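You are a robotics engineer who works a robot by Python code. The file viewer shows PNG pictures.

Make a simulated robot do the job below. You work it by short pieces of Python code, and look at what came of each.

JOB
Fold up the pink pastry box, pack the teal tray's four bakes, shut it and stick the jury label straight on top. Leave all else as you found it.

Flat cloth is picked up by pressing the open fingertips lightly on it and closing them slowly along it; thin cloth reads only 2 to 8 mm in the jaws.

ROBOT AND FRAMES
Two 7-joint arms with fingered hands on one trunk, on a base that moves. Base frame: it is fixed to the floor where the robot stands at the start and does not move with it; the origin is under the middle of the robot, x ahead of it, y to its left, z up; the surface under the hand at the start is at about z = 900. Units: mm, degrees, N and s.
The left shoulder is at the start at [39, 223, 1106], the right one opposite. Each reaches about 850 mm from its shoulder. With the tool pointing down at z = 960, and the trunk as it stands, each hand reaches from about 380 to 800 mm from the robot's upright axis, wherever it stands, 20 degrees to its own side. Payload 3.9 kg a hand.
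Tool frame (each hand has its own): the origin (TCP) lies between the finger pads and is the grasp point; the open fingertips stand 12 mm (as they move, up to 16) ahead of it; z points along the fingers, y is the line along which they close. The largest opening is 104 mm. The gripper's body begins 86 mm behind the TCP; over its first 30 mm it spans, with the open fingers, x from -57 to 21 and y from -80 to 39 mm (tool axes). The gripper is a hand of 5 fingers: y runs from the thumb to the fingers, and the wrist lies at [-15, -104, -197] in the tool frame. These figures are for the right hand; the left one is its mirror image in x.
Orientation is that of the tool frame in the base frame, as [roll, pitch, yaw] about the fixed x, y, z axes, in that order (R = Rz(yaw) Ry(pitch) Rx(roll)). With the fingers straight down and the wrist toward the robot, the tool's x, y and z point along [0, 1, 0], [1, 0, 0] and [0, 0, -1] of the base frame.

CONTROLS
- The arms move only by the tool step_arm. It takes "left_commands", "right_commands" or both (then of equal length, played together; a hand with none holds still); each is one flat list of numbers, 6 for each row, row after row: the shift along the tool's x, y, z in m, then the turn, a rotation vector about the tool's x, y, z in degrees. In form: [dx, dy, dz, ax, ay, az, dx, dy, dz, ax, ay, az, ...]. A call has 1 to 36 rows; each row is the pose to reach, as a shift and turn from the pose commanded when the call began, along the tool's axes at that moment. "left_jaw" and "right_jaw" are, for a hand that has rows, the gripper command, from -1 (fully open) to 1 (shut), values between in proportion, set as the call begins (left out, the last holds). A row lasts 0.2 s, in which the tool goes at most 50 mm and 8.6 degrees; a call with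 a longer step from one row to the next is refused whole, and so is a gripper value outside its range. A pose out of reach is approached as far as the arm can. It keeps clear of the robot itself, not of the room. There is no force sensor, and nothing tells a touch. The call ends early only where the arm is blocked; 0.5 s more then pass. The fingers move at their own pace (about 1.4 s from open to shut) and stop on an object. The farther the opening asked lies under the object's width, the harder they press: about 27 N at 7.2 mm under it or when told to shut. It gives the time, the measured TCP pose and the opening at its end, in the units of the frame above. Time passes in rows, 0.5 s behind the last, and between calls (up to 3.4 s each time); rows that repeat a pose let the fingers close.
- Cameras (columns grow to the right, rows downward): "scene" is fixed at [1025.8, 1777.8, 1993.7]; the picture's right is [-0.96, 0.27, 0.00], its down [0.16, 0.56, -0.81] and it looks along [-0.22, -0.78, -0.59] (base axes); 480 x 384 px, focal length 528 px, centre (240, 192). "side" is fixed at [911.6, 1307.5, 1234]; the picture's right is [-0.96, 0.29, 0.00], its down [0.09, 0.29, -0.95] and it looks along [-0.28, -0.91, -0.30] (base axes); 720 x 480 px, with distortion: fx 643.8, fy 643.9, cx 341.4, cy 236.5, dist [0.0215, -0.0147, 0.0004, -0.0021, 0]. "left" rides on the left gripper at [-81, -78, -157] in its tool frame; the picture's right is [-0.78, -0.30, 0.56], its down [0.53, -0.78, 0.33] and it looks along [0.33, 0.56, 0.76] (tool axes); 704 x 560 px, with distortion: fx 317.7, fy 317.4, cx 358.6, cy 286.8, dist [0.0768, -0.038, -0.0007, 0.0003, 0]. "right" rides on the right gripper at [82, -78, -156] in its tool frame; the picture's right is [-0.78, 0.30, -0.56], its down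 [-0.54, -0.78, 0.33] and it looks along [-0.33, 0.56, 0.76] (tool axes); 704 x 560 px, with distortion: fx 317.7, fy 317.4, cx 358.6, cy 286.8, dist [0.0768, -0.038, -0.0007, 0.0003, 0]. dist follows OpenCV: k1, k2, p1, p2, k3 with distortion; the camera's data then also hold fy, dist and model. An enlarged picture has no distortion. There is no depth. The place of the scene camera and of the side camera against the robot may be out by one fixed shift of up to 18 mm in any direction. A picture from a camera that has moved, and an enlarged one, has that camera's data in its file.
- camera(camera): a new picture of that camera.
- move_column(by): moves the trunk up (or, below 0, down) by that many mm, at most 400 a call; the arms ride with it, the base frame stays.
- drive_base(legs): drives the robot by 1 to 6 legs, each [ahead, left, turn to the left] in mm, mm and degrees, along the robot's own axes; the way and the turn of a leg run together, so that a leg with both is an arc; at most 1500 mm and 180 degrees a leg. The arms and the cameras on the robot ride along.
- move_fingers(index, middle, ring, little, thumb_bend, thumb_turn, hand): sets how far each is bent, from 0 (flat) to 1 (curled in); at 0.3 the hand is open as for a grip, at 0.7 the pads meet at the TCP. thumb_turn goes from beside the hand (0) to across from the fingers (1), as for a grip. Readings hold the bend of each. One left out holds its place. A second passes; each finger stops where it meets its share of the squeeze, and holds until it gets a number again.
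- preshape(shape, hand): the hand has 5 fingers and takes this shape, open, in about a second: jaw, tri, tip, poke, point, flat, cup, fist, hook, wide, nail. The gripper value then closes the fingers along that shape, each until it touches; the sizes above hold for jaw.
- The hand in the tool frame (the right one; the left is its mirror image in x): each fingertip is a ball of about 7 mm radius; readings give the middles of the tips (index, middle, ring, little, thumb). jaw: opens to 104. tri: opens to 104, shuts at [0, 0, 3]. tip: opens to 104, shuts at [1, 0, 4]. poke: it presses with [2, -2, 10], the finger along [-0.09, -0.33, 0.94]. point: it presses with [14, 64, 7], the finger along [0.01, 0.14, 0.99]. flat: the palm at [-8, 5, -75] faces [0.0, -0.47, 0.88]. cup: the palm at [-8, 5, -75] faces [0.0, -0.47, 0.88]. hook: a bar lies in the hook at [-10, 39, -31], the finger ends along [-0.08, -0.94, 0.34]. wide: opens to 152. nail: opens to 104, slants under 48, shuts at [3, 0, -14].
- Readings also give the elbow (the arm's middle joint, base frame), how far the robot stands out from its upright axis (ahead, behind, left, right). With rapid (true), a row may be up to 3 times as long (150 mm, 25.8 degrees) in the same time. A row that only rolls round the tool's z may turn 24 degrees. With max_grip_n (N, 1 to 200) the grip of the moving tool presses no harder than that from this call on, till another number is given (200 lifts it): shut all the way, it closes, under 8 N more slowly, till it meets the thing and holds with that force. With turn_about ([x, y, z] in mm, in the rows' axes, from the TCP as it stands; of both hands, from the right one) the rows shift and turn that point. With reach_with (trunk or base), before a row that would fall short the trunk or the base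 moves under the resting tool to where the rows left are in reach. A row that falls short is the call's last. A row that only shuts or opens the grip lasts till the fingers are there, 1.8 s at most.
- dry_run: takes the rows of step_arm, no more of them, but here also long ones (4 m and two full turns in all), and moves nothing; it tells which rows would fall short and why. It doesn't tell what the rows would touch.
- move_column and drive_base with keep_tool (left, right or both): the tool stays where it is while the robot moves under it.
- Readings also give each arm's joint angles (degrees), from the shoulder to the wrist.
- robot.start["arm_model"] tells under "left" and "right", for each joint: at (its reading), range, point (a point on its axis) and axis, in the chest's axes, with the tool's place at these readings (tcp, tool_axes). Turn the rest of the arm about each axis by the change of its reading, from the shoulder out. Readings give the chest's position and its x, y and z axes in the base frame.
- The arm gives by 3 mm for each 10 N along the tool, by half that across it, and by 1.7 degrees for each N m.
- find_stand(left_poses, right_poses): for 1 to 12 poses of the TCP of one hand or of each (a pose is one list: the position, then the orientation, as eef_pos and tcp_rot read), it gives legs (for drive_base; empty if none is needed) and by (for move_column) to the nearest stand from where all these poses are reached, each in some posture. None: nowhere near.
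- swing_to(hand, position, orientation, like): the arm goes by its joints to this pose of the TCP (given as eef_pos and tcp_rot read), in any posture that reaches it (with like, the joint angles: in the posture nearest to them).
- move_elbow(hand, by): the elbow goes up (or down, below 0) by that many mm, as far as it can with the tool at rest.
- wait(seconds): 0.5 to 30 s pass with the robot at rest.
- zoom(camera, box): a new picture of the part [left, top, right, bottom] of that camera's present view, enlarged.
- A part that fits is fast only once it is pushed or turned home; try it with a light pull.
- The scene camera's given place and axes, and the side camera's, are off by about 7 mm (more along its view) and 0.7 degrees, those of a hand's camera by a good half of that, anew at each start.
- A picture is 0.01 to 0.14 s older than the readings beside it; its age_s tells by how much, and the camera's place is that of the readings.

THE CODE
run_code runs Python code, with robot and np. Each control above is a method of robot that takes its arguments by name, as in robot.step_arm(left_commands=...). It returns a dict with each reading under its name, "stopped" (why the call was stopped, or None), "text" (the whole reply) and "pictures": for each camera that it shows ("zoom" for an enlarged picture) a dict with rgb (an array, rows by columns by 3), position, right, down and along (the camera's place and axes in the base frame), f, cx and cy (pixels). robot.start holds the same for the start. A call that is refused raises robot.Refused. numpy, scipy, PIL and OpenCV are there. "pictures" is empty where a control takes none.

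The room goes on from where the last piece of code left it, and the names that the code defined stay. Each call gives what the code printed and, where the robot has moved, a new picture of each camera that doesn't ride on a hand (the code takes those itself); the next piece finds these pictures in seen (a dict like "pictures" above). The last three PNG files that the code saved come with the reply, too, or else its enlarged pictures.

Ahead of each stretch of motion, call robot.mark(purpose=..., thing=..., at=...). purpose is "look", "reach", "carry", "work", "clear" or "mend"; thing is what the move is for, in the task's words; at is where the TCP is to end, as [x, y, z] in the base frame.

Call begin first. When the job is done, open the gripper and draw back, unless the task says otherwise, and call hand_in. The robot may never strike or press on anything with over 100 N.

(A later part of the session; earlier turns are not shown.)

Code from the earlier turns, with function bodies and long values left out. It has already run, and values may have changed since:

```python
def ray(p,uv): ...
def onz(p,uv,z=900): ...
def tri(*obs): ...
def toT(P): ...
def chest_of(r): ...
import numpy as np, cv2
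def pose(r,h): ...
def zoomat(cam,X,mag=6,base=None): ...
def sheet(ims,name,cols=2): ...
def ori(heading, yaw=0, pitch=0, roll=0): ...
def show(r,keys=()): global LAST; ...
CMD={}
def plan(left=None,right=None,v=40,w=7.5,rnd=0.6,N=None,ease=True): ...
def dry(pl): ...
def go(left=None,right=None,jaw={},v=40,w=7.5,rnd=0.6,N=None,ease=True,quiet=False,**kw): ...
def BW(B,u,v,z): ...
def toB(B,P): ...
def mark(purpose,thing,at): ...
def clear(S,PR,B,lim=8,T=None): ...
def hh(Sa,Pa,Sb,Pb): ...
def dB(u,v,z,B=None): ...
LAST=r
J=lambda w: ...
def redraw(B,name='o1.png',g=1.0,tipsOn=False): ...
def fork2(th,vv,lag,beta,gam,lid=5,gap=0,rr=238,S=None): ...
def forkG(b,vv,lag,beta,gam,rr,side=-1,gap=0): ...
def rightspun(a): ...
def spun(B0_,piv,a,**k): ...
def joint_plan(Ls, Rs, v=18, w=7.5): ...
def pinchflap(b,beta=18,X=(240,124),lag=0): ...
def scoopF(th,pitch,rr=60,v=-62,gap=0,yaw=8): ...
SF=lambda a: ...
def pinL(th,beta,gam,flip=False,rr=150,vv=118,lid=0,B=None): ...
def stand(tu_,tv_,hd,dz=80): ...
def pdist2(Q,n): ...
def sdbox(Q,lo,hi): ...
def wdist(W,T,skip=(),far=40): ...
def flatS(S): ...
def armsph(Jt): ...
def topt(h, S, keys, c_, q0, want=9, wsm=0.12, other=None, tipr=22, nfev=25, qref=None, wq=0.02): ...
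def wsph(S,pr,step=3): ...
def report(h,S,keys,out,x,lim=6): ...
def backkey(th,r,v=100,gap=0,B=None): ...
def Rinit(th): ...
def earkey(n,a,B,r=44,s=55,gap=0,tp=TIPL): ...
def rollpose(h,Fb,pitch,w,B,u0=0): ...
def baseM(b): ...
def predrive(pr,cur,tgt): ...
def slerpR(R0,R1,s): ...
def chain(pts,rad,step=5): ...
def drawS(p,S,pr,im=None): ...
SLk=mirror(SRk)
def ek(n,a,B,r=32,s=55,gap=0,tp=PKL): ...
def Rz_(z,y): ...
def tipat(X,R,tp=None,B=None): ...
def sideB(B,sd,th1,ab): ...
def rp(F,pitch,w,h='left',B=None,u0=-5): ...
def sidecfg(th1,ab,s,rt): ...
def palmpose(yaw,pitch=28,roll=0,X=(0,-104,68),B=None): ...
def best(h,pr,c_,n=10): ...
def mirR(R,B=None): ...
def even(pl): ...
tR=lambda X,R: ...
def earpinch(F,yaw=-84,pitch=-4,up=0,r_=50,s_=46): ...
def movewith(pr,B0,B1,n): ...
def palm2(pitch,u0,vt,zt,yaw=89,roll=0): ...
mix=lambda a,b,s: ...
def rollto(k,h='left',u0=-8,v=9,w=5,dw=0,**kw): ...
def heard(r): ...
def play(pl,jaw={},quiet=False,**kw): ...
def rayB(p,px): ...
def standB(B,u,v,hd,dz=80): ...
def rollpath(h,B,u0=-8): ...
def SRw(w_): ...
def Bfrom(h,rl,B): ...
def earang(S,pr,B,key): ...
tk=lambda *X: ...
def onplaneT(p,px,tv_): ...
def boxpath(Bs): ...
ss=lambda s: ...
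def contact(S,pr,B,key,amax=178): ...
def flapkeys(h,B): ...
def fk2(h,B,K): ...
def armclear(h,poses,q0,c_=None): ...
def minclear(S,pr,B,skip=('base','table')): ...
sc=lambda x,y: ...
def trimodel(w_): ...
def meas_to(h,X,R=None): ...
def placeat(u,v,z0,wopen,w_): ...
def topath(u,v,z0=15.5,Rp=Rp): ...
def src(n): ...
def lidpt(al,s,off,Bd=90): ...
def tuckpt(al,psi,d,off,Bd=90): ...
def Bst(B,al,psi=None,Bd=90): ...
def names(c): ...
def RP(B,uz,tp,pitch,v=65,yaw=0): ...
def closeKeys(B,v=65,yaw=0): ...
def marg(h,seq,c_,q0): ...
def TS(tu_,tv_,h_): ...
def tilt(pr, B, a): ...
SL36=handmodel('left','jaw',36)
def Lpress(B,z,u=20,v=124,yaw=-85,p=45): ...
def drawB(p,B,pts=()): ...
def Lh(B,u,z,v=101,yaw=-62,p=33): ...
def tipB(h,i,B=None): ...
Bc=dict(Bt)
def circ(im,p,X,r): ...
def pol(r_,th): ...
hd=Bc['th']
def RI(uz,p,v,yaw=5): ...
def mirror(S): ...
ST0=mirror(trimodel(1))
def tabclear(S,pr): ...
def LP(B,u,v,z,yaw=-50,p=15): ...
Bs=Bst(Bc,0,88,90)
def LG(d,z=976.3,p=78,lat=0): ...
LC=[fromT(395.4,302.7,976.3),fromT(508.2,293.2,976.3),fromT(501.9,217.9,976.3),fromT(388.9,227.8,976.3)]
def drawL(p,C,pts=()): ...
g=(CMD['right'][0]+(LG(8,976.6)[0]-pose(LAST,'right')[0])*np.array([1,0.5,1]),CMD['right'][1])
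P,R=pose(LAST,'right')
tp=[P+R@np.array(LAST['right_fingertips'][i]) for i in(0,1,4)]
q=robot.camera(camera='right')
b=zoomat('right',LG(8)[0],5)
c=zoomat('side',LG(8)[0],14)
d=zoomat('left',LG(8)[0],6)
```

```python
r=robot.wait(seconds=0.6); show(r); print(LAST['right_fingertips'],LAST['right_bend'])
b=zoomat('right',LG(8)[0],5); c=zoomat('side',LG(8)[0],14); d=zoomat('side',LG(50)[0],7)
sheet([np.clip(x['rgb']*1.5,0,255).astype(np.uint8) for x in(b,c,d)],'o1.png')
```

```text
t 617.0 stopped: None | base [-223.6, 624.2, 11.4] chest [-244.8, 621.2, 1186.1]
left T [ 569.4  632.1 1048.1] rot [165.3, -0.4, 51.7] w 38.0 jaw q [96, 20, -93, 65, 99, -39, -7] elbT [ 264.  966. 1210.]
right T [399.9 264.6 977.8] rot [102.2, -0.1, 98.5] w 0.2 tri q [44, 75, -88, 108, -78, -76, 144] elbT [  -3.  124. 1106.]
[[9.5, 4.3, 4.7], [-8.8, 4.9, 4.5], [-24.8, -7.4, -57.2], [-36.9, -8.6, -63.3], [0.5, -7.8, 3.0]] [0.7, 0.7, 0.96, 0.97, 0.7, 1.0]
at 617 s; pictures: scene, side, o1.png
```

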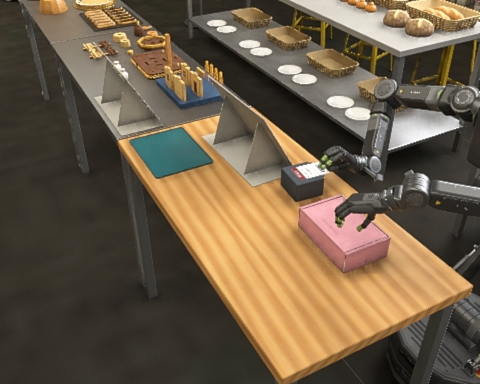

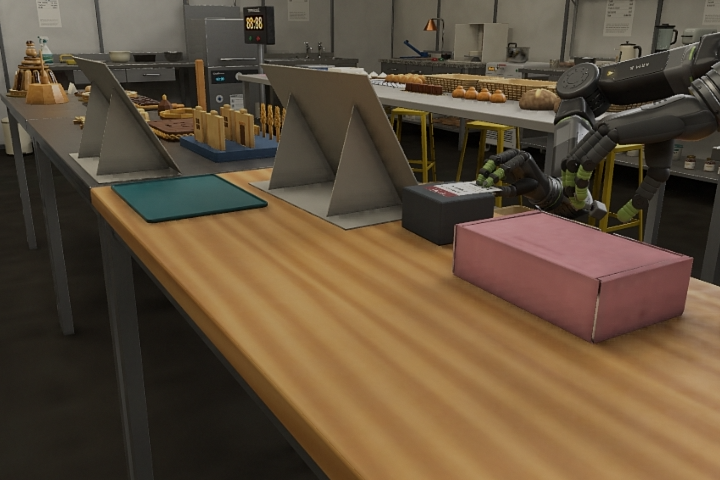

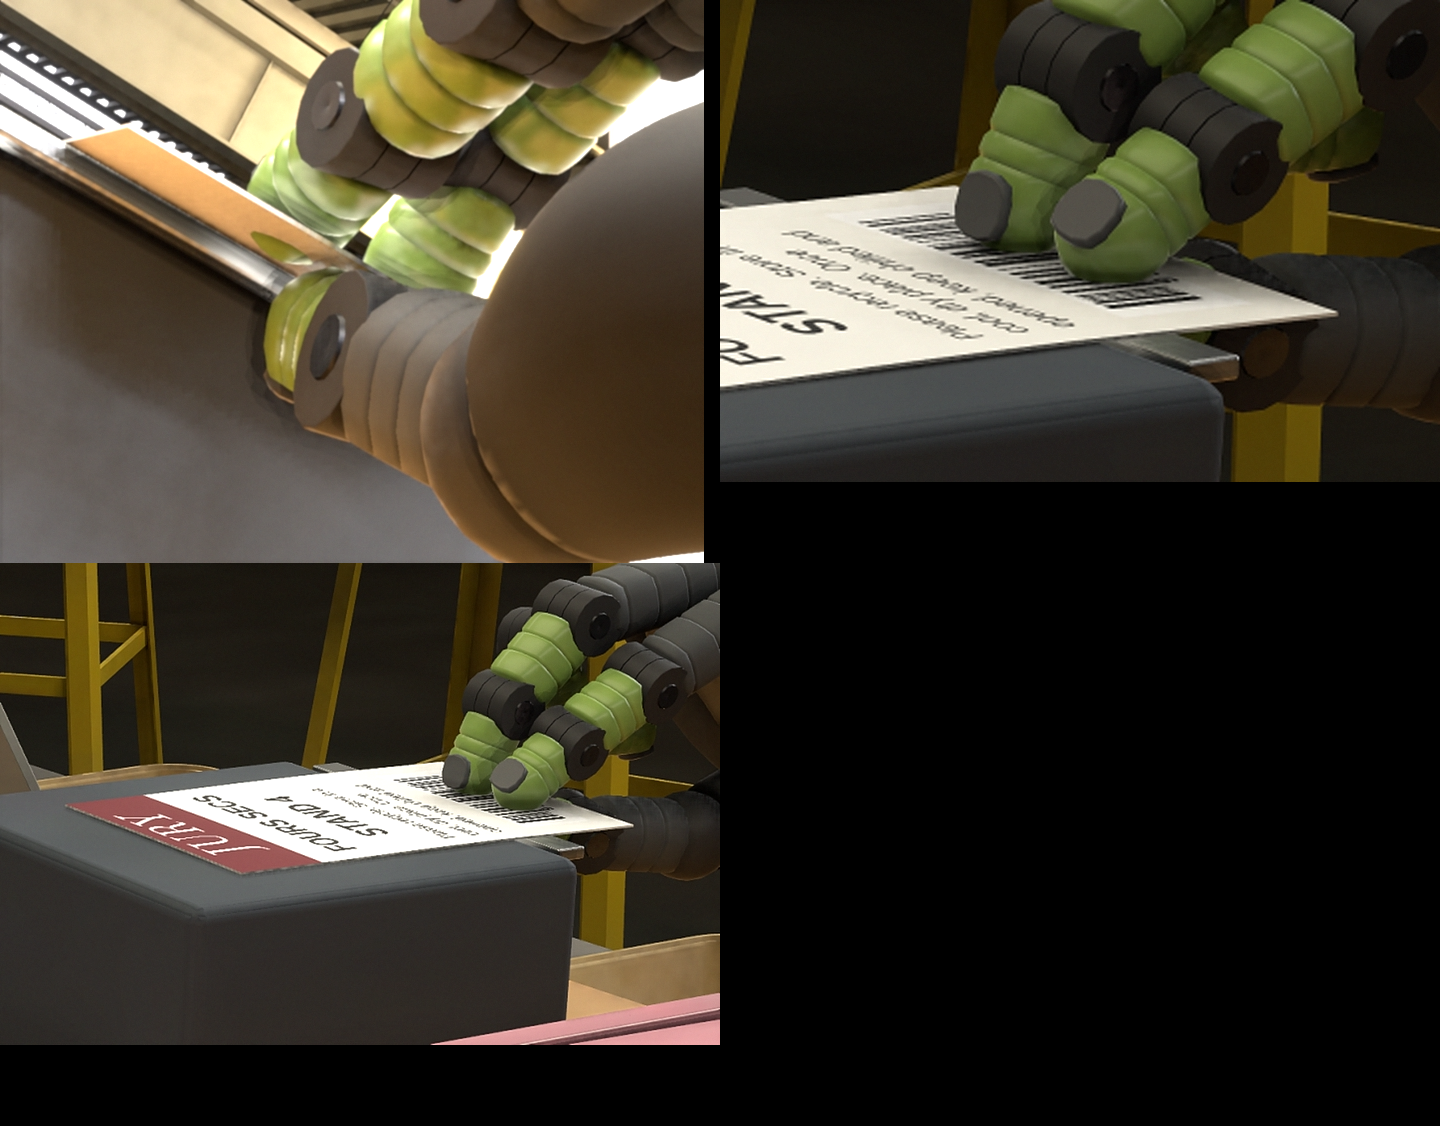

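```python
P0,R0=CMD['right']; axW=np.array([np.cos(np.radians(8.2)),np.sin(np.radians(8.2)),0])
pl={'right':[(P0-axW*a_+np.array([0,0,z_]),R0) for a_,z_ in((0.5,2),(1.5,5),(3,10),(5,17),(7,26),(9,35),(10,42))]}
mark('carry','jury label',pl['right'][-1][0])
r=play(pl); print(LAST['right_fingertips'])
P=pose(LAST,'right')[0]
b=zoomat('right',P+axW*20,2.5); c=zoomat('side',P+axW*40-[0,0,20],6); d=zoomat('scene',P+axW*40-[0,0,20],8); e=zoomat('left',P+axW*50-[0,0,20],3)
sheet([x['rgb'] for x in(b,c,d,e)],'o1.png')
```

```text
t 618.9 stopped: None | base [-223.7, 624.2, 11.4] chest [-245.0, 621.1, 1186.1]
left T [ 568.9  631.4 1049.3] rot [165.3, -0.4, 51.7] w 38.0 jaw q [96, 20, -93, 65, 99, -39, -7] elbT [ 263.  966. 1208.]
right T [ 389.9  265.7 1019.5] rot [102.3, -0.1, 98.6] w 0.2 tri q [45, 80, -86, 116, -75, -73, 141] elbT [ -25.  113. 1133.]
>> right joints allow a turn about the tool's z of: [180.0, -100.0]
right rows 7 meas-cmd T [ 1.5 -1.2 -1.2] ang 0.51
[[8.5, 3.7, 4.0], [-9.0, 3.7, 3.7], [-25.6, -4.1, -65.4], [-36.5, -5.9, -70.3], [0.2, -7.6, 3.3]]
at 619 s; pictures: scene, side, o1.png
```

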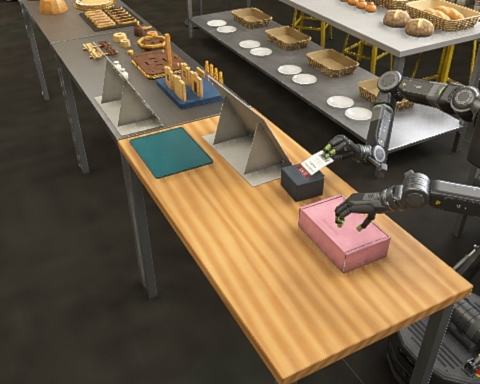

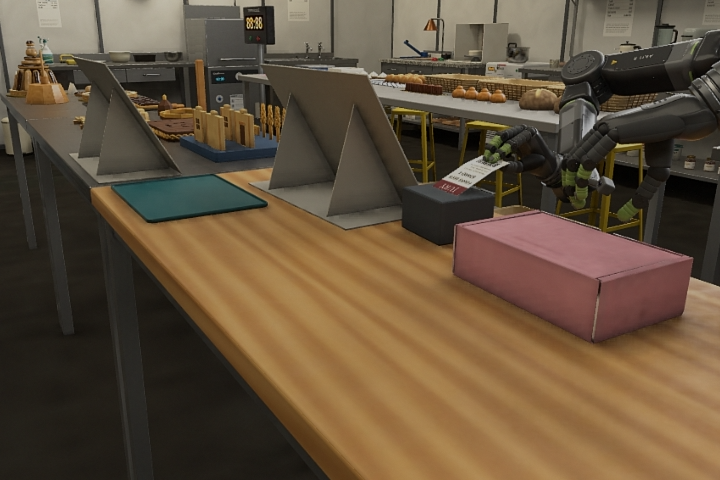

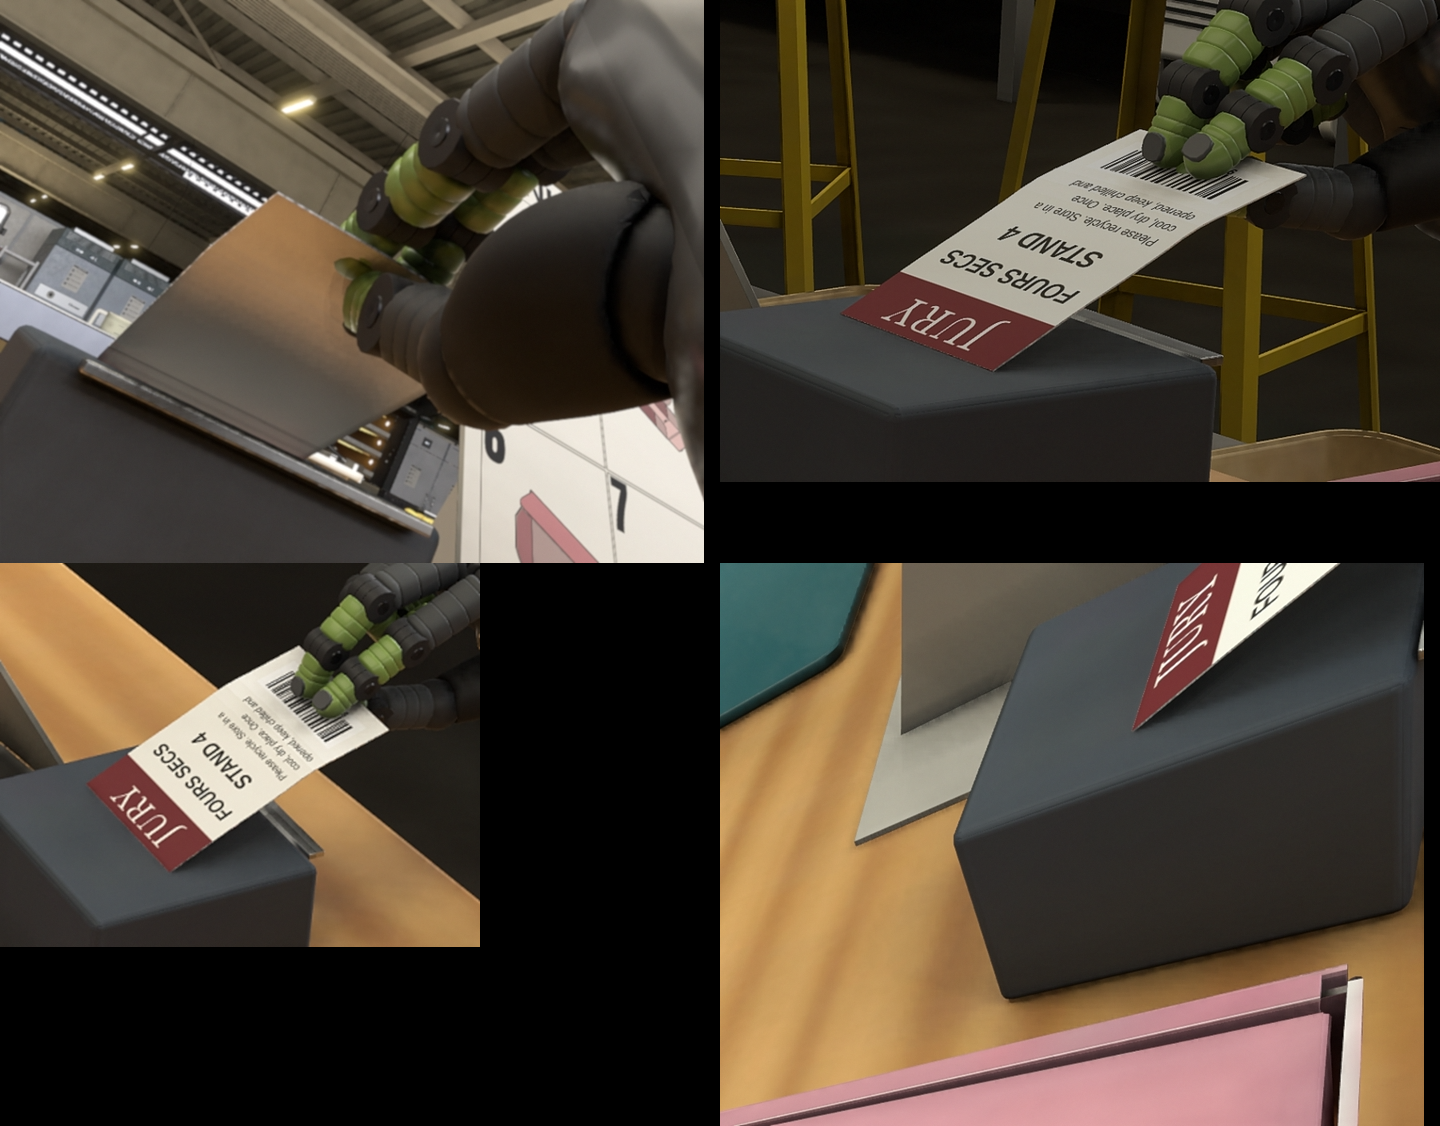

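```python
P0,R0=CMD['right']
Rk=[(P0+np.array([0,0,45.]),ori(8.5,0,79)),(BW(Bc,-50,-110,172),ori(hd,0,80))]
pl=plan(right=Rk,v=22,rnd=0.5)
print(marg('right',pl['right'],chest_of(LAST),LAST['right_joint angles']),[hh(SL36,CMD['left'],ST0,p)[0] for p in pl['right']])
assert 'every row' in dry(pl)['text']
mark('carry','jury label',BW(Bc,-44,0,110))
r=play(pl); print(LAST['right_fingertips'])
P=pose(LAST,'right')[0]; X=P+axW*40-[0,0,25]
b=zoomat('right',P+axW*20,2); c=zoomat('side',X,5); d=zoomat('scene',X,7); e=robot.camera(camera='left')['pictures']['left']
sheet([x['rgb'] for x in(b,c,d,e)],'o1.png')
```

```text
[26, 24, 23, 22, 22, 22, 22, 23, 24, 25, 26, 28, 28] [371.3, 370.9, 362.7, 346.7, 329.6, 309.3, 288.9, 268.5, 248.2, 227.8, 207.4, 188.8, 182.0]
DRY every row is in reach
right fingertips at the last pose, as now bent (base frame): [[364.0, 542.0, 1074.0], [367.0, 526.0, 1074.0], [302.0, 495.0, 1078.0], [299.0, 482.0, 1077.0], [363.0, 534.0, 1063.0]]
t 621.9 stopped: None | base [-223.6, 624.2, 11.4] chest [-245.0, 622.1, 1190.4]
left T [ 568.9  631.5 1049.1] rot [165.3, -0.4, 51.7] w 38.0 jaw q [96, 20, -93, 65, 99, -39, -7] elbT [ 263.  969. 1214.]
right T [ 470.6  438.7 1070.9] rot [100.3, -0.3, 102.0] w 0.2 tri q [55, 54, -81, 115, -62, -70, 113] elbT [  94.  180. 1064.]
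>> right joints allow a turn about the tool's z of: [180.0, -120.0]
right rows 13 meas-cmd T [-0.5  0.4 -1.1] ang 0.47
[[8.5, 3.7, 4.0], [-9.0, 3.7, 3.7], [-25.6, -4.1, -65.4], [-36.5, -5.9, -70.3], [0.2, -7.6, 3.3]]
at 622 s; pictures: scene, side, o1.png
```

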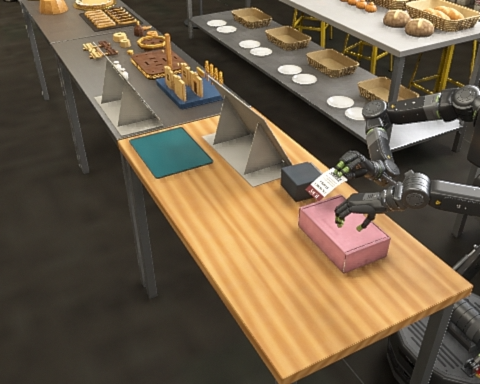

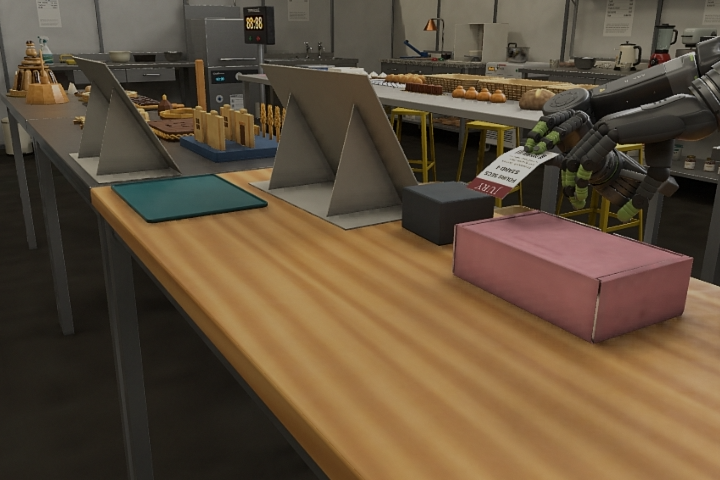

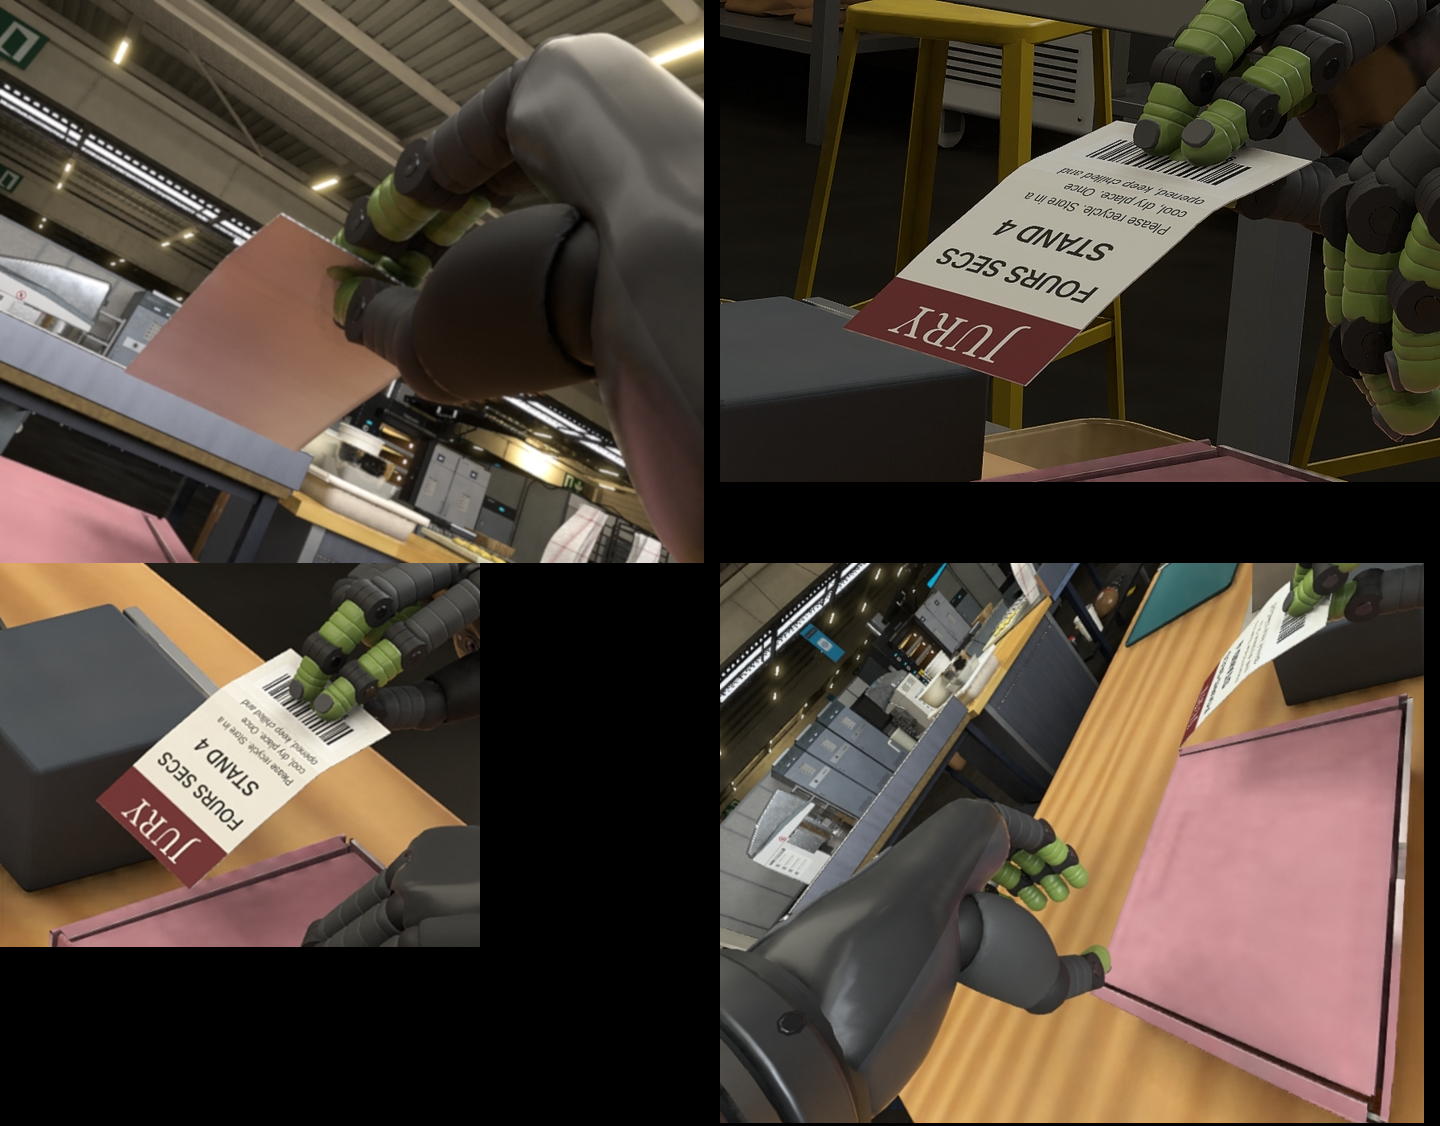

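```python
def t2(*o):
    x=tri(*o); return x if isinstance(x,np.ndarray) else x[0]
try: print(tri((c,(843-720,328)),(d,(96,799-563))))
except Exception as ex: print('tri',ex)
def tri2(obs):
    A=np.zeros((3,3)); bb=np.zeros(3); rs=[]
    for p,uv in obs:
        rr=ray(p,uv); dd=rr[1] if isinstance(rr,tuple) else rr; dd=dd/np.linalg.norm(dd); M=np.eye(3)-np.outer(dd,dd); A+=M; bb+=M@p['position']; rs.append((M,p['position']))
    X=np.linalg.solve(A,bb); return X,[round(float(np.linalg.norm(M@(X-o))),1) for M,o in rs]
ob={'farR':[(c,(123,328)),(d,(96,236)),(b,(293,450))],'farL':[(c,(307,385)),(d,(190,325)),(b,(125,375))],'nearR':[(c,(396,121)),(d,(292,86))],'nearL':[(c,(593,160)),(d,(390,171)),(b,(279,213))]}
LW={}
for k,o in ob.items():
    X,res=tri2(o[:2]); X3,res3=tri2(o); LW[k]=X; print(k,toB(Bc,X).round(1),res,toB(Bc,X3).round(1),res3)
print(toB(Bc,pose(LAST,'right')[0]))
s1=zoomat('side',BW(Bc,0,0,70),3); s2=zoomat('scene',BW(Bc,0,0,70),5)
Bs=dict(Bs); sheet([drawB(s1,Bs),s1['rgb'],drawB(s2,Bs),s2['rgb']],'o1.png')
```

```text
(array([ 458.9,  512. , 1019.5]), [0.2017323887310578, 0.20173238873095825])
farR [  42.1 -150.7  119.5] [0.2, 0.2] [  43.4 -148.9  120. ] [0.1, 1.0, 1.0]
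farL [ 42.4 -74.7 119.7] [0.4, 0.4] [ 42.1 -74.9 119.2] [0.5, 0.6, 0.7]
nearR [ -57.5 -149.5  171.4] [0.2, 0.2] [ -57.5 -149.5  171.4] [0.2, 0.2]
nearL [-54.8 -71.7 172.6] [0.2, 0.2] [-55.7 -72.7 172.1] [0.4, 0.4, 0.2]
[ -50.5 -109.6  170.9]
at 622 s; pictures: o1.png
```

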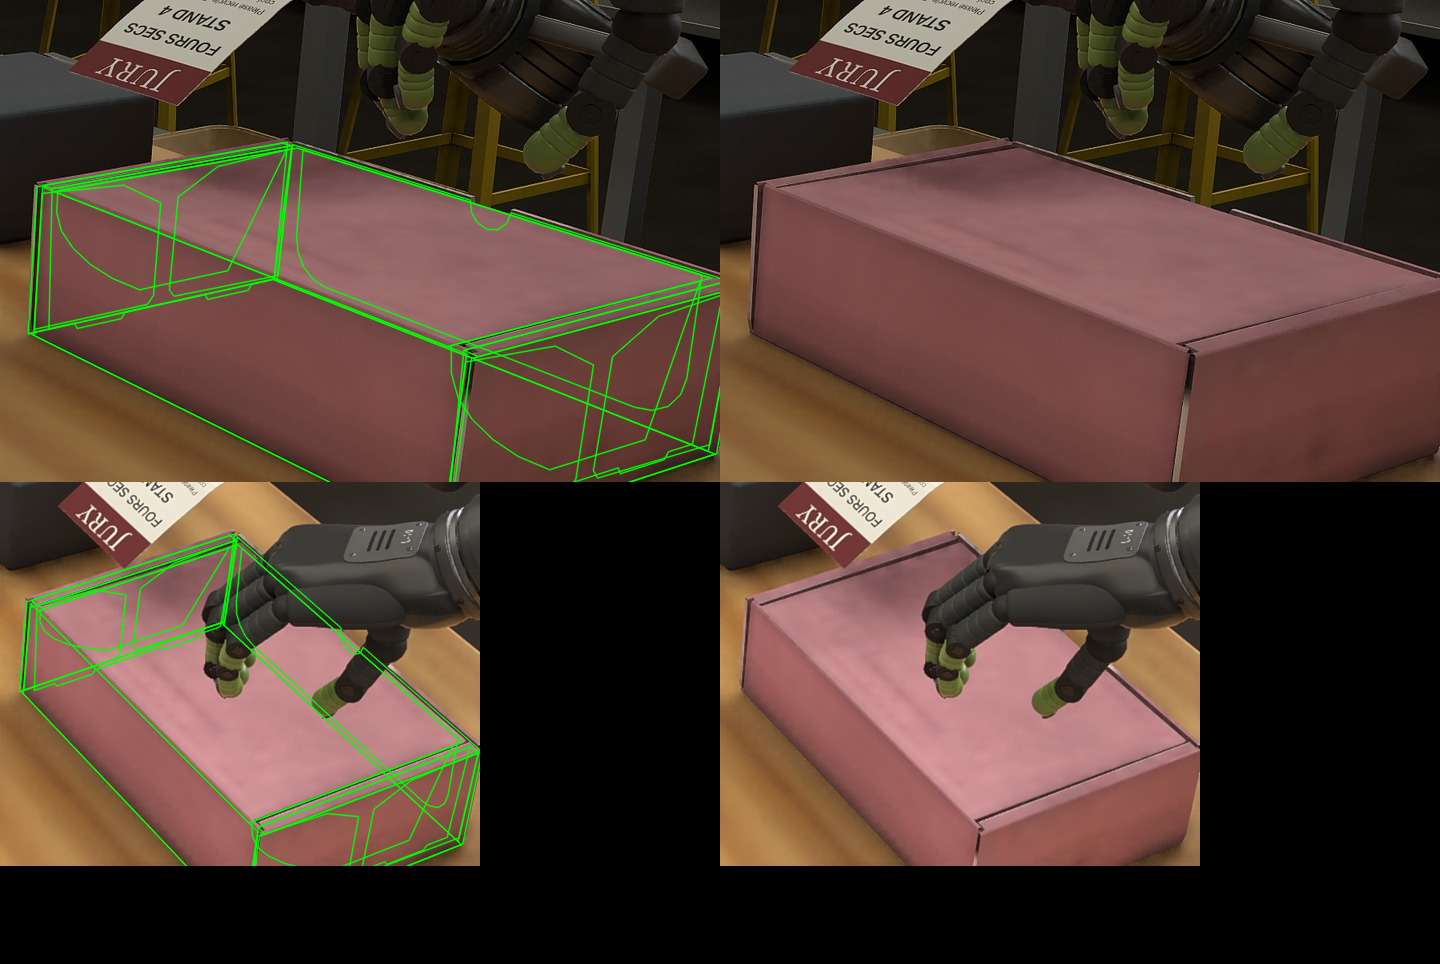

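```python
lo_={'bR':((53,186),(40,124)),'bL':((458,345),(257,339)),'fR':((294,148),(235,61)),'fL':((705,277),(466,259))}
LD={}
for k,(u1,u2) in lo_.items():
    X,res=tri2([(s1,u1),(s2,u2)]); LD[k]=X; print(k,toB(Bc,X).round(1),res,toB(Bc,onz(s2,u2,976)).round(1),toB(Bc,onz(s1,u1,976)).round(1))
Rf=(BW(Bc,-46,3,104),ori(hd+0.9,0,78))
for yaw,p in((-50,15),(-65,15),(-65,25),(-75,20)):
    Lp=[LP(Bc,40,5,110,yaw,p),LP(Bc,40,0,84,yaw,p),LP(Bc,0,0,84,yaw,p),LP(Bc,-38,0,84,yaw,p)]
    print(yaw,p,marg('left',Lp,chest_of(LAST),LAST['left_joint angles']),hh(SLk,Lp[1],ST0,Rf),{k:v for k,v in clear(SLk,Lp[1],Bs,25).items() if k.endswith('lid')})
print(minclear(ST0,Rf,Bs,skip=()))
```

```text
bR [  76.9 -114.    76.3] [0.9, 0.9] [  76.2 -113.5   76. ] [  76.6 -115.7   76. ]
bL [ 73.9 112.1  74.5] [0.1, 0.1] [ 75.  113.5  76. ] [ 77.2 114.5  76. ]
fR [ -75.  -113.9   74.3] [0.5, 0.5] [ -73.3 -112.6   76. ] [ -70.4 -109.    76. ]
fL [-80.  107.7  72.3] [1.6, 1.6] [-76.7 112.7  76. ] [-70.9 111.5  76. ]
-50 15 [31, 30, 35, 38] (37.5, 'thumb', 'index') {'index/lid': 0.5, 'thumb/lid': 23.1}
-65 15 [27, 26, 34, 39] (48.2, 'thumb', 'index') {'index/lid': 0.5, 'thumb/lid': 23.1}
-65 25 [33, 32, 39, 43] (47.9, 'thumb', 'index') {'index/lid': 0.5, 'thumb/lid': 17.6}
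-75 20 [24, 22, 33, 39] (53.7, 'thumb', 'index') {'index/lid': 0.5, 'thumb/lid': 20.4}
('thumb/lid', 8.8)
at 622 s; pictures: none, as the robot has not moved
```

```python
mark('reach','jury label',BW(Bc,40,0,84))
r=robot.preshape(shape='poke',hand='left'); show(r)
offR=pose(LAST,'right')[0]-CMD['right'][0]
Rh=(BW(Bc,-35.4,0.3,139)-offR,ori(hd+1.3,0,80)); Lh_=LP(Bc,48,25,140,-65,22)
pl=plan(right=[Rh],left=[Lh_],v=18)
print([hh(SLk,a_,ST0,b_)[0] for a_,b_ in zip(pl['left'],pl['right'])])
assert 'every row' in dry(pl)['text']
mark('carry','jury label',Rh[0])
r=play(pl); print(toB(Bc,pose(LAST,'right')[0]),LAST['left_fingertips'][0],tipB('left',0))
X=BW(Bc,10,0,100)
c=zoomat('side',X,4); d=zoomat('scene',X,7); e=robot.camera(camera='left')['pictures']['left']; b=zoomat('right',BW(Bc,30,0,100),2)
TG=[BW(Bc,u_,v_-0.7+u_*0.007,75) for u_,v_ in((56.5,37.8),(56.5,-37.8),(-56.5,-37.8),(-56.5,37.8))]
sheet([drawL(x,TG) for x in(c,d,e,b)],'o1.png')
```

```text
t 623.5 stopped: None | base [-223.6, 624.2, 11.4] chest [-245.1, 622.0, 1190.4]
left T [ 569.   631.7 1049.2] rot [165.3, -0.4, 51.7] w 0.0 poke q [96, 20, -93, 65, 99, -39, -7] elbT [ 263.  969. 1214.]
right T [ 470.4  438.4 1071. ] rot [100.3, -0.3, 102.2] w 0.2 tri q [55, 54, -81, 115, -62, -70, 113] elbT [  91.  178. 1066.]
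[179.6, 158.4, 136.1, 115.1, 95.7, 78.8, 65.1, 59.7]
DRY every row is in reach
left fingertips at the last pose, as now bent (base frame): [[431.0, 681.0, 1037.0], [425.0, 707.0, 1077.0], [434.0, 721.0, 1083.0], [443.0, 732.0, 1087.0], [411.0, 691.0, 1074.0]]
right fingertips at the last pose, as now bent (base frame): [[356.0, 653.0, 1042.0], [359.0, 637.0, 1042.0], [295.0, 605.0, 1047.0], [292.0, 592.0, 1045.0], [354.0, 645.0, 1031.0]]
t 626.3 stopped: None | base [-223.6, 624.2, 11.4] chest [-243.8, 621.9, 1187.7]
left T [ 571.2  573.5 1038.6] rot [158.4, 0.0, 36.5] w 0.0 poke q [87, 11, -78, 50, 112, -44, -40] elbT [ 272.  917. 1163.]
right T [ 489.8  549.7 1038.8] rot [100.5, -0.1, 103.7] w 0.2 tri q [54, 35, -84, 105, -64, -74, 106] elbT [ 151.  260. 1022.]
>> left joints allow a turn about the tool's z of: [20.0, -20.0]
>> right joints allow a turn about the tool's z of: [150.0, -310.0]
left rows 8 meas-cmd T [-2.1  0.4 -4.6] ang 0.5
right rows 8 meas-cmd T [ 1.1  1.6 -1.2] ang 0.79
[-33.6   1.8 138.8] [-1.9, 1.4, 2.9] [ 46.4  24.4 136.4]
at 626 s; pictures: scene, side, o1.png
```

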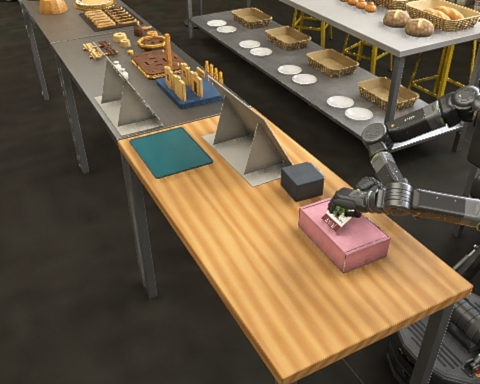

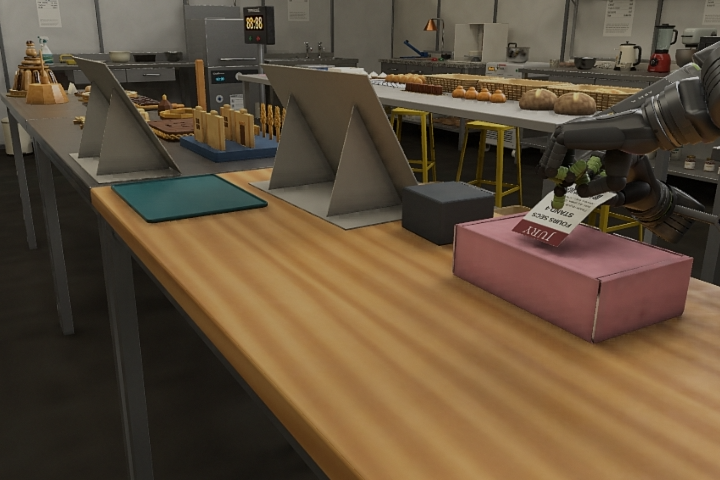

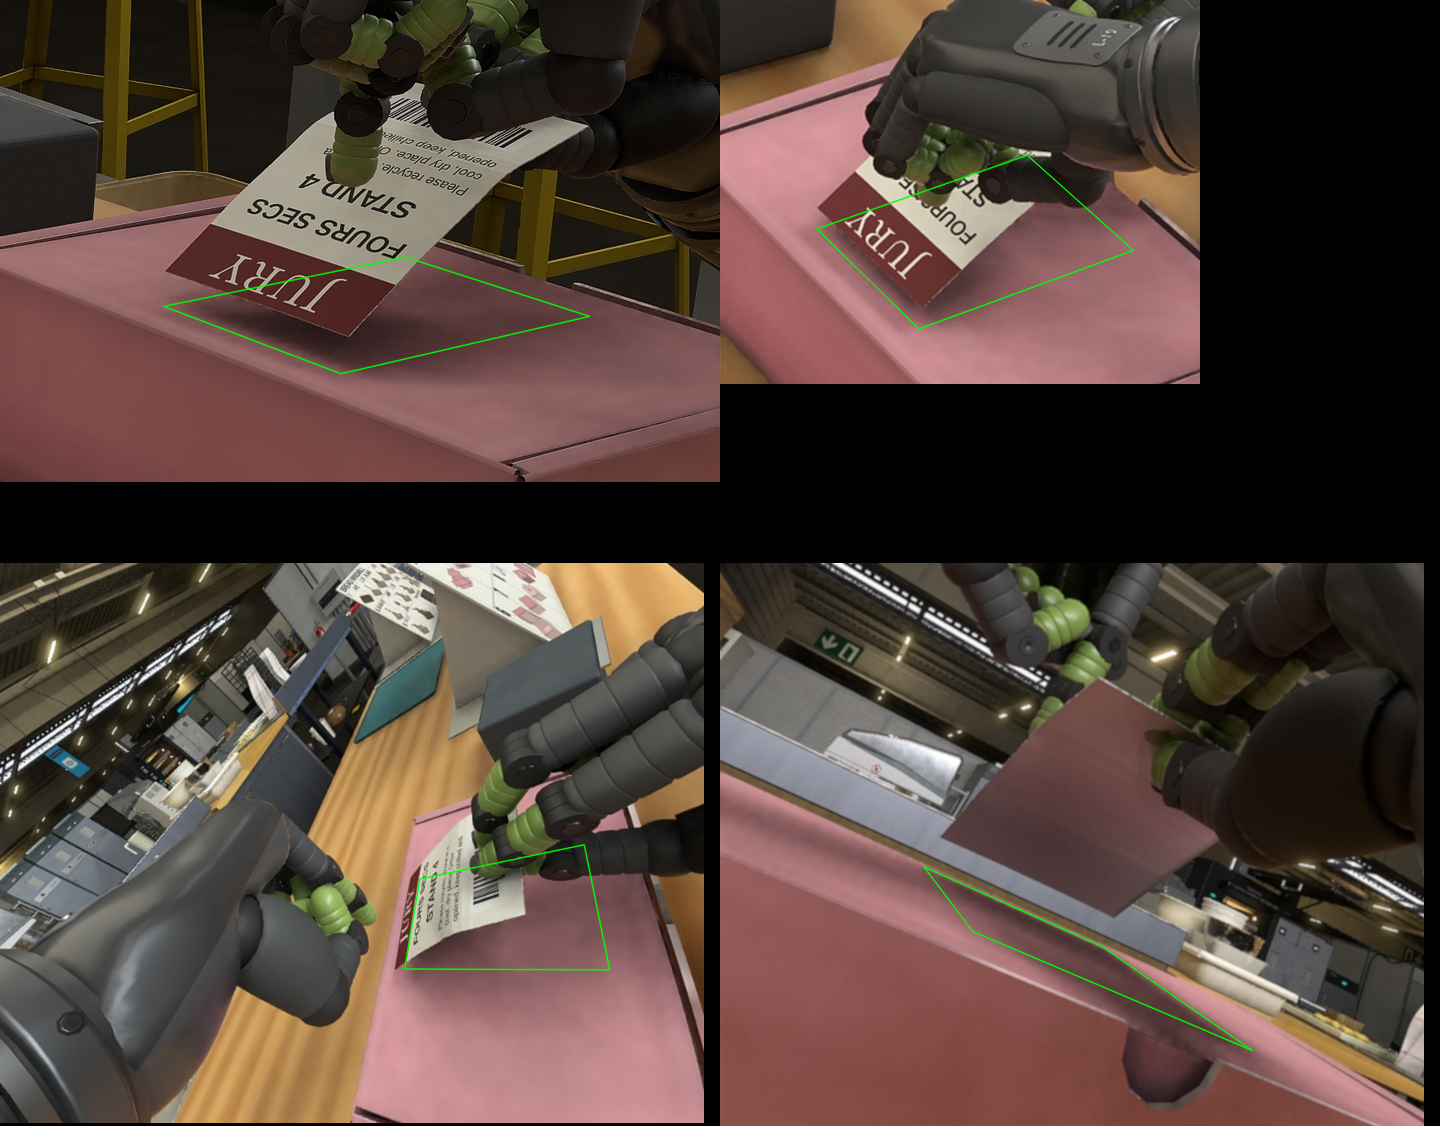

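```python
ob={'farR':[(c,(166,271)),(d,(98,209)),(b,(396,354))],'farL':[(c,(349,337)),(d,(202,306)),(b,(222,274))],'nearL':[(c,(588,121)),(b,(382,116)),(e,(526,351))]}
for k,o in ob.items():
    X,res=tri2(o[:2]); X3,res3=tri2(o); print(k,toB(Bc,X).round(1),res,toB(Bc,X3).round(1),res3)
print(LAST['right_tcp_rot'],hd)
```

```text
farR [ 58.3 -36.3  87.7] [0.0, 0.0] [ 56.6 -38.4  86.5] [0.5, 0.7, 0.3]
farL [55.6 37.6 86.7] [0.6, 0.6] [55.2 37.2 86.3] [0.6, 0.6, 0.1]
nearL [-44.9  35.1 139.9] [0.8, 0.8] [-43.3  37.6 139.3] [2.3, 2.8, 4.3]
[100.5, -0.1, 103.7] 11.8
at 626 s; pictures: none, as the robot has not moved
```

```python
offR=pose(LAST,'right')[0]-CMD['right'][0]; offL=pose(LAST,'left')[0]-CMD['left'][0]
Rs_=[(BW(Bc,u_,2.0,z_)-offR,ori(hd+y_,0,p_)) for u_,z_,y_,p_ in((-33.2,133,0.9,80),(-33,127.5,0.7,80),(-36.5,120,0.7,79.5),(-41,112,0.7,79),(-44.2,105,0.7,78.5),(-45,103,0.7,78.5))]
Ls_=[LP(Bc,u_,v_,z_,-65,22) for u_,v_,z_ in((48,22,136),(47,16,130),(46,9,121),(45,3,112),(44.5,0,104),(44.5,-0.5,101))]
print([hh(SLk,a_,ST0,b_)[0] for a_,b_ in zip(Ls_,Rs_)])
mark('carry','jury label',Rs_[-1][0])
r=play({'left':Ls_,'right':Rs_}); print(toB(Bc,pose(LAST,'right')[0]),tipB('left',0))
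X=BW(Bc,5,0,85)
c=zoomat('side',X,4.5); d=zoomat('scene',X,7); e=zoomat('left',BW(Bc,0,10,80),1.8); b=zoomat('right',BW(Bc,0,0,90),2)
sheet([drawL(x,TG) for x in(c,d,e,b)],'o1.png')
```

```text
[57.9, 53.5, 51.8, 52.3, 53.6, 54.0]
t 627.9 stopped: None | base [-223.6, 624.2, 11.4] chest [-243.9, 621.7, 1188.2]
left T [568.9 547.6 998.1] rot [158.5, 0.1, 36.4] w 0.0 poke q [83, 7, -80, 47, 112, -40, -42] elbT [ 272.  892. 1146.]
right T [ 476.2  549.5 1004.1] rot [101.8, -0.1, 102.9] w 0.2 tri q [50, 34, -85, 104, -67, -76, 108] elbT [ 140.  265. 1003.]
>> left joints allow a turn about the tool's z of: [20.0, -10.0]
>> right joints allow a turn about the tool's z of: [150.0, -300.0]
left rows 6 meas-cmd T [-0.3 -0.2 -6.1] ang 0.65
right rows 6 meas-cmd T [-1.2  1.  -0.1] ang 0.51
[-47.2   1.3 104.1] [44.7 -1.6 95.9]
at 628 s; pictures: scene, side, o1.png
```

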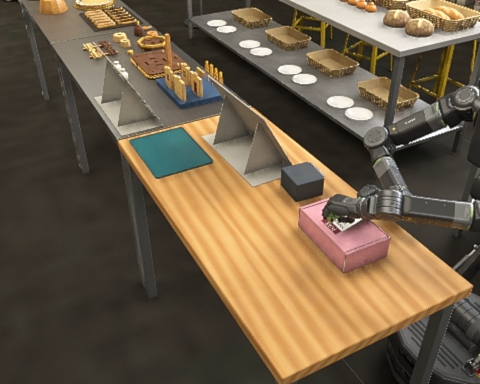

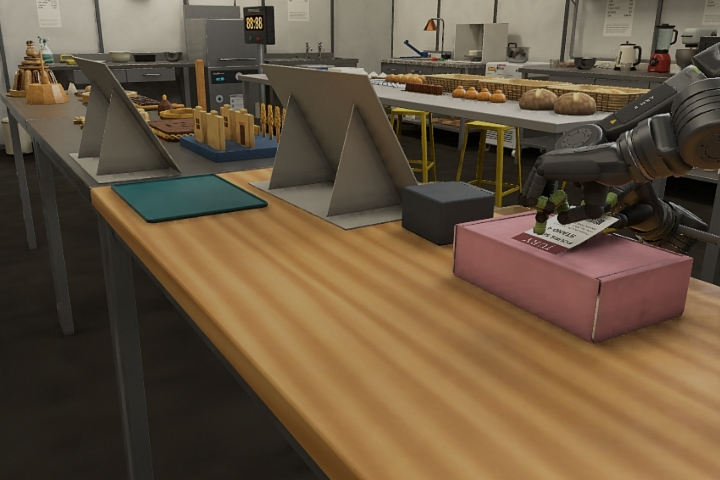

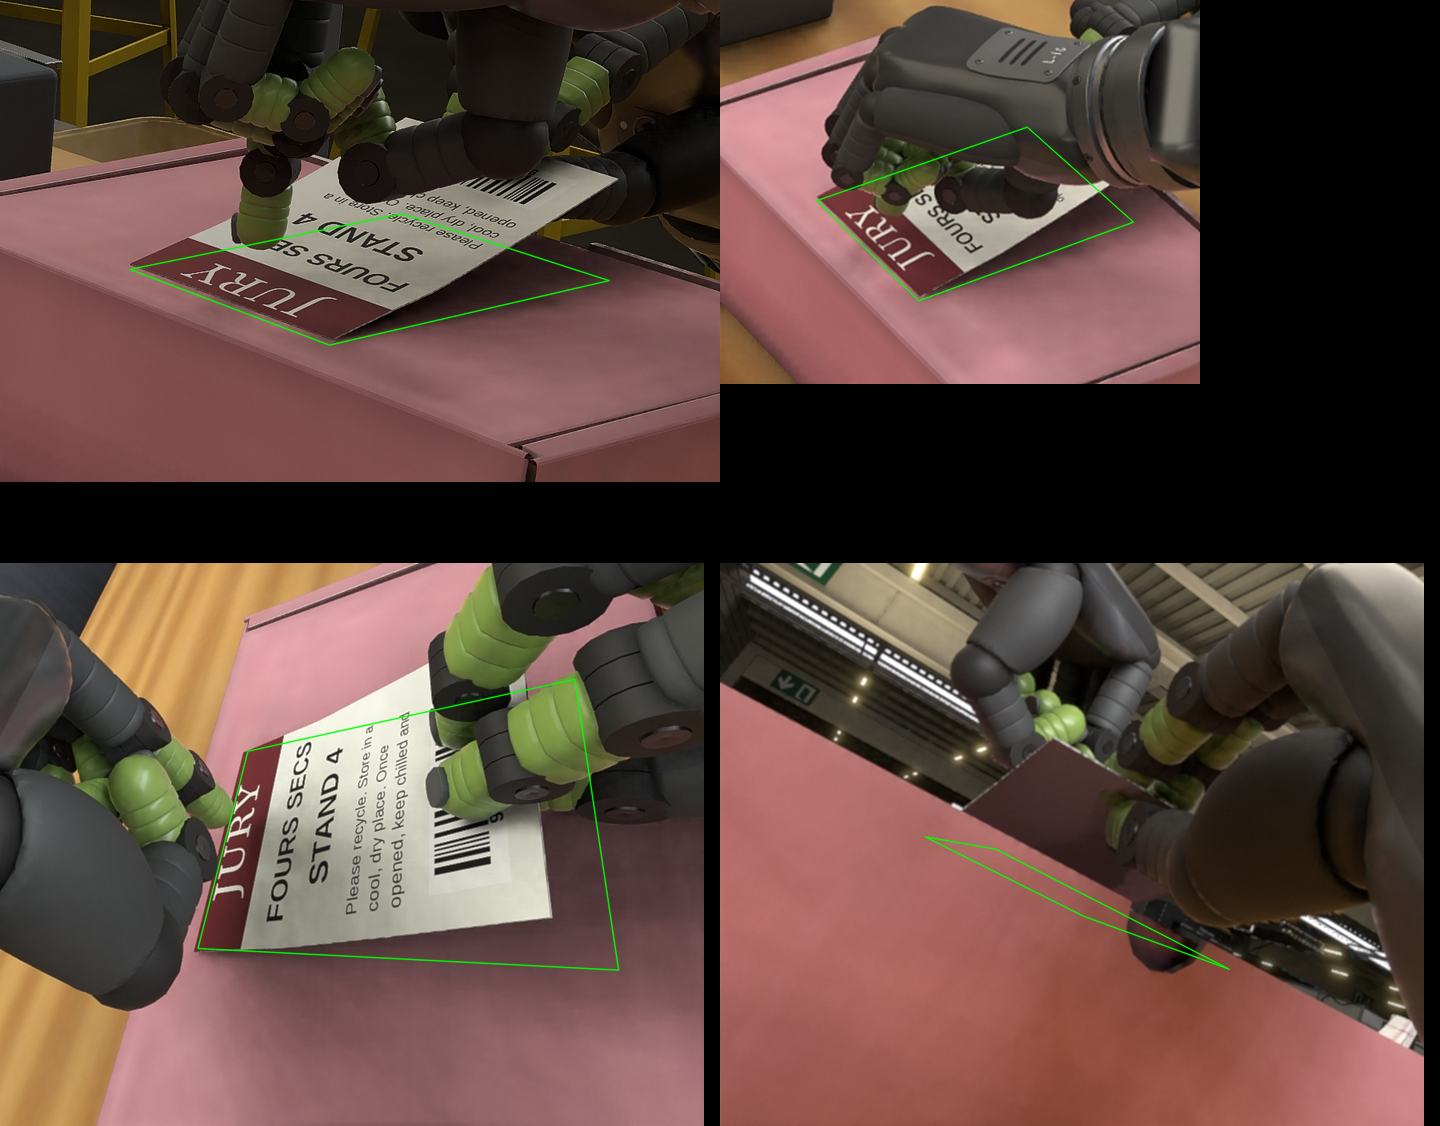

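```python
PL,RL=CMD['left']; PR,RR=CMD['right']
Ls_=[(PL+dB(u_,0.5,z_,Bc),RL) for u_,z_ in((-1.5,-5),(-2.5,-10),(-3,-13.5),(-3,-15.5))]
Rs_=[(PR+dB(u_,0,z_,Bc),RR) for u_,z_ in((0,0),(0.5,-0.5),(1.2,-1),(1.5,-1))]
mark('work','press the jury label on',Ls_[-1][0])
r=play({'left':Ls_,'right':Rs_}); print(toB(Bc,pose(LAST,'right')[0]),tipB('left',0),LAST['left_fingertips'][0]); print(r['text'][-300:])
c=zoomat('side',X,4.5); d=zoomat('scene',X,7); e=zoomat('left',BW(Bc,0,10,80),1.8); b=zoomat('right',BW(Bc,-50,0,85),3)
sheet([drawL(x,TG) for x in(c,d,e,b)],'o1.png')
```

```text
t 629.2 stopped: None | base [-223.7, 624.2, 11.4] chest [-246.3, 622.0, 1189.5]
left T [564.  548.5 985.1] rot [158.4, 0.0, 36.5] w 0.0 poke q [82, 7, -80, 48, 112, -39, -42] elbT [ 270.  896. 1136.]
right T [ 478.5  549.  1002.2] rot [101.7, -0.1, 102.9] w 0.2 tri q [50, 34, -85, 103, -67, -76, 108] elbT [ 140.  265. 1003.]
>> left joints allow a turn about the tool's z of: [20.0, -10.0]
>> right joints allow a turn about the tool's z of: [150.0, -300.0]
left rows 4 meas-cmd T [-2.2  0.2 -3.6] ang 0.5
right rows 4 meas-cmd T [-0.4  0.6 -1. ] ang 0.46
[-45.    0.9 102.2] [39.9 -0.8 82.9] [-1.9, 1.4, 2.9]
n about the tool's z of: [150.0, -300.0]
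trunk travel left (down, up): [-304.0, 88.0]
robot x, y, heading: [-223.7, 624.2, 11.4]
stands out: [700.0, 365.0, 318.0, 455.0]
chest position: [-246.3, 622.0, 1189.5]
chest axes: [[0.9801, 0.1962, -0.0305], [-0.1962, 0.9806, 0.0004], [0.03, 0.0056, 0.9995]]
at 629 s; pictures: scene, side, o1.png
```

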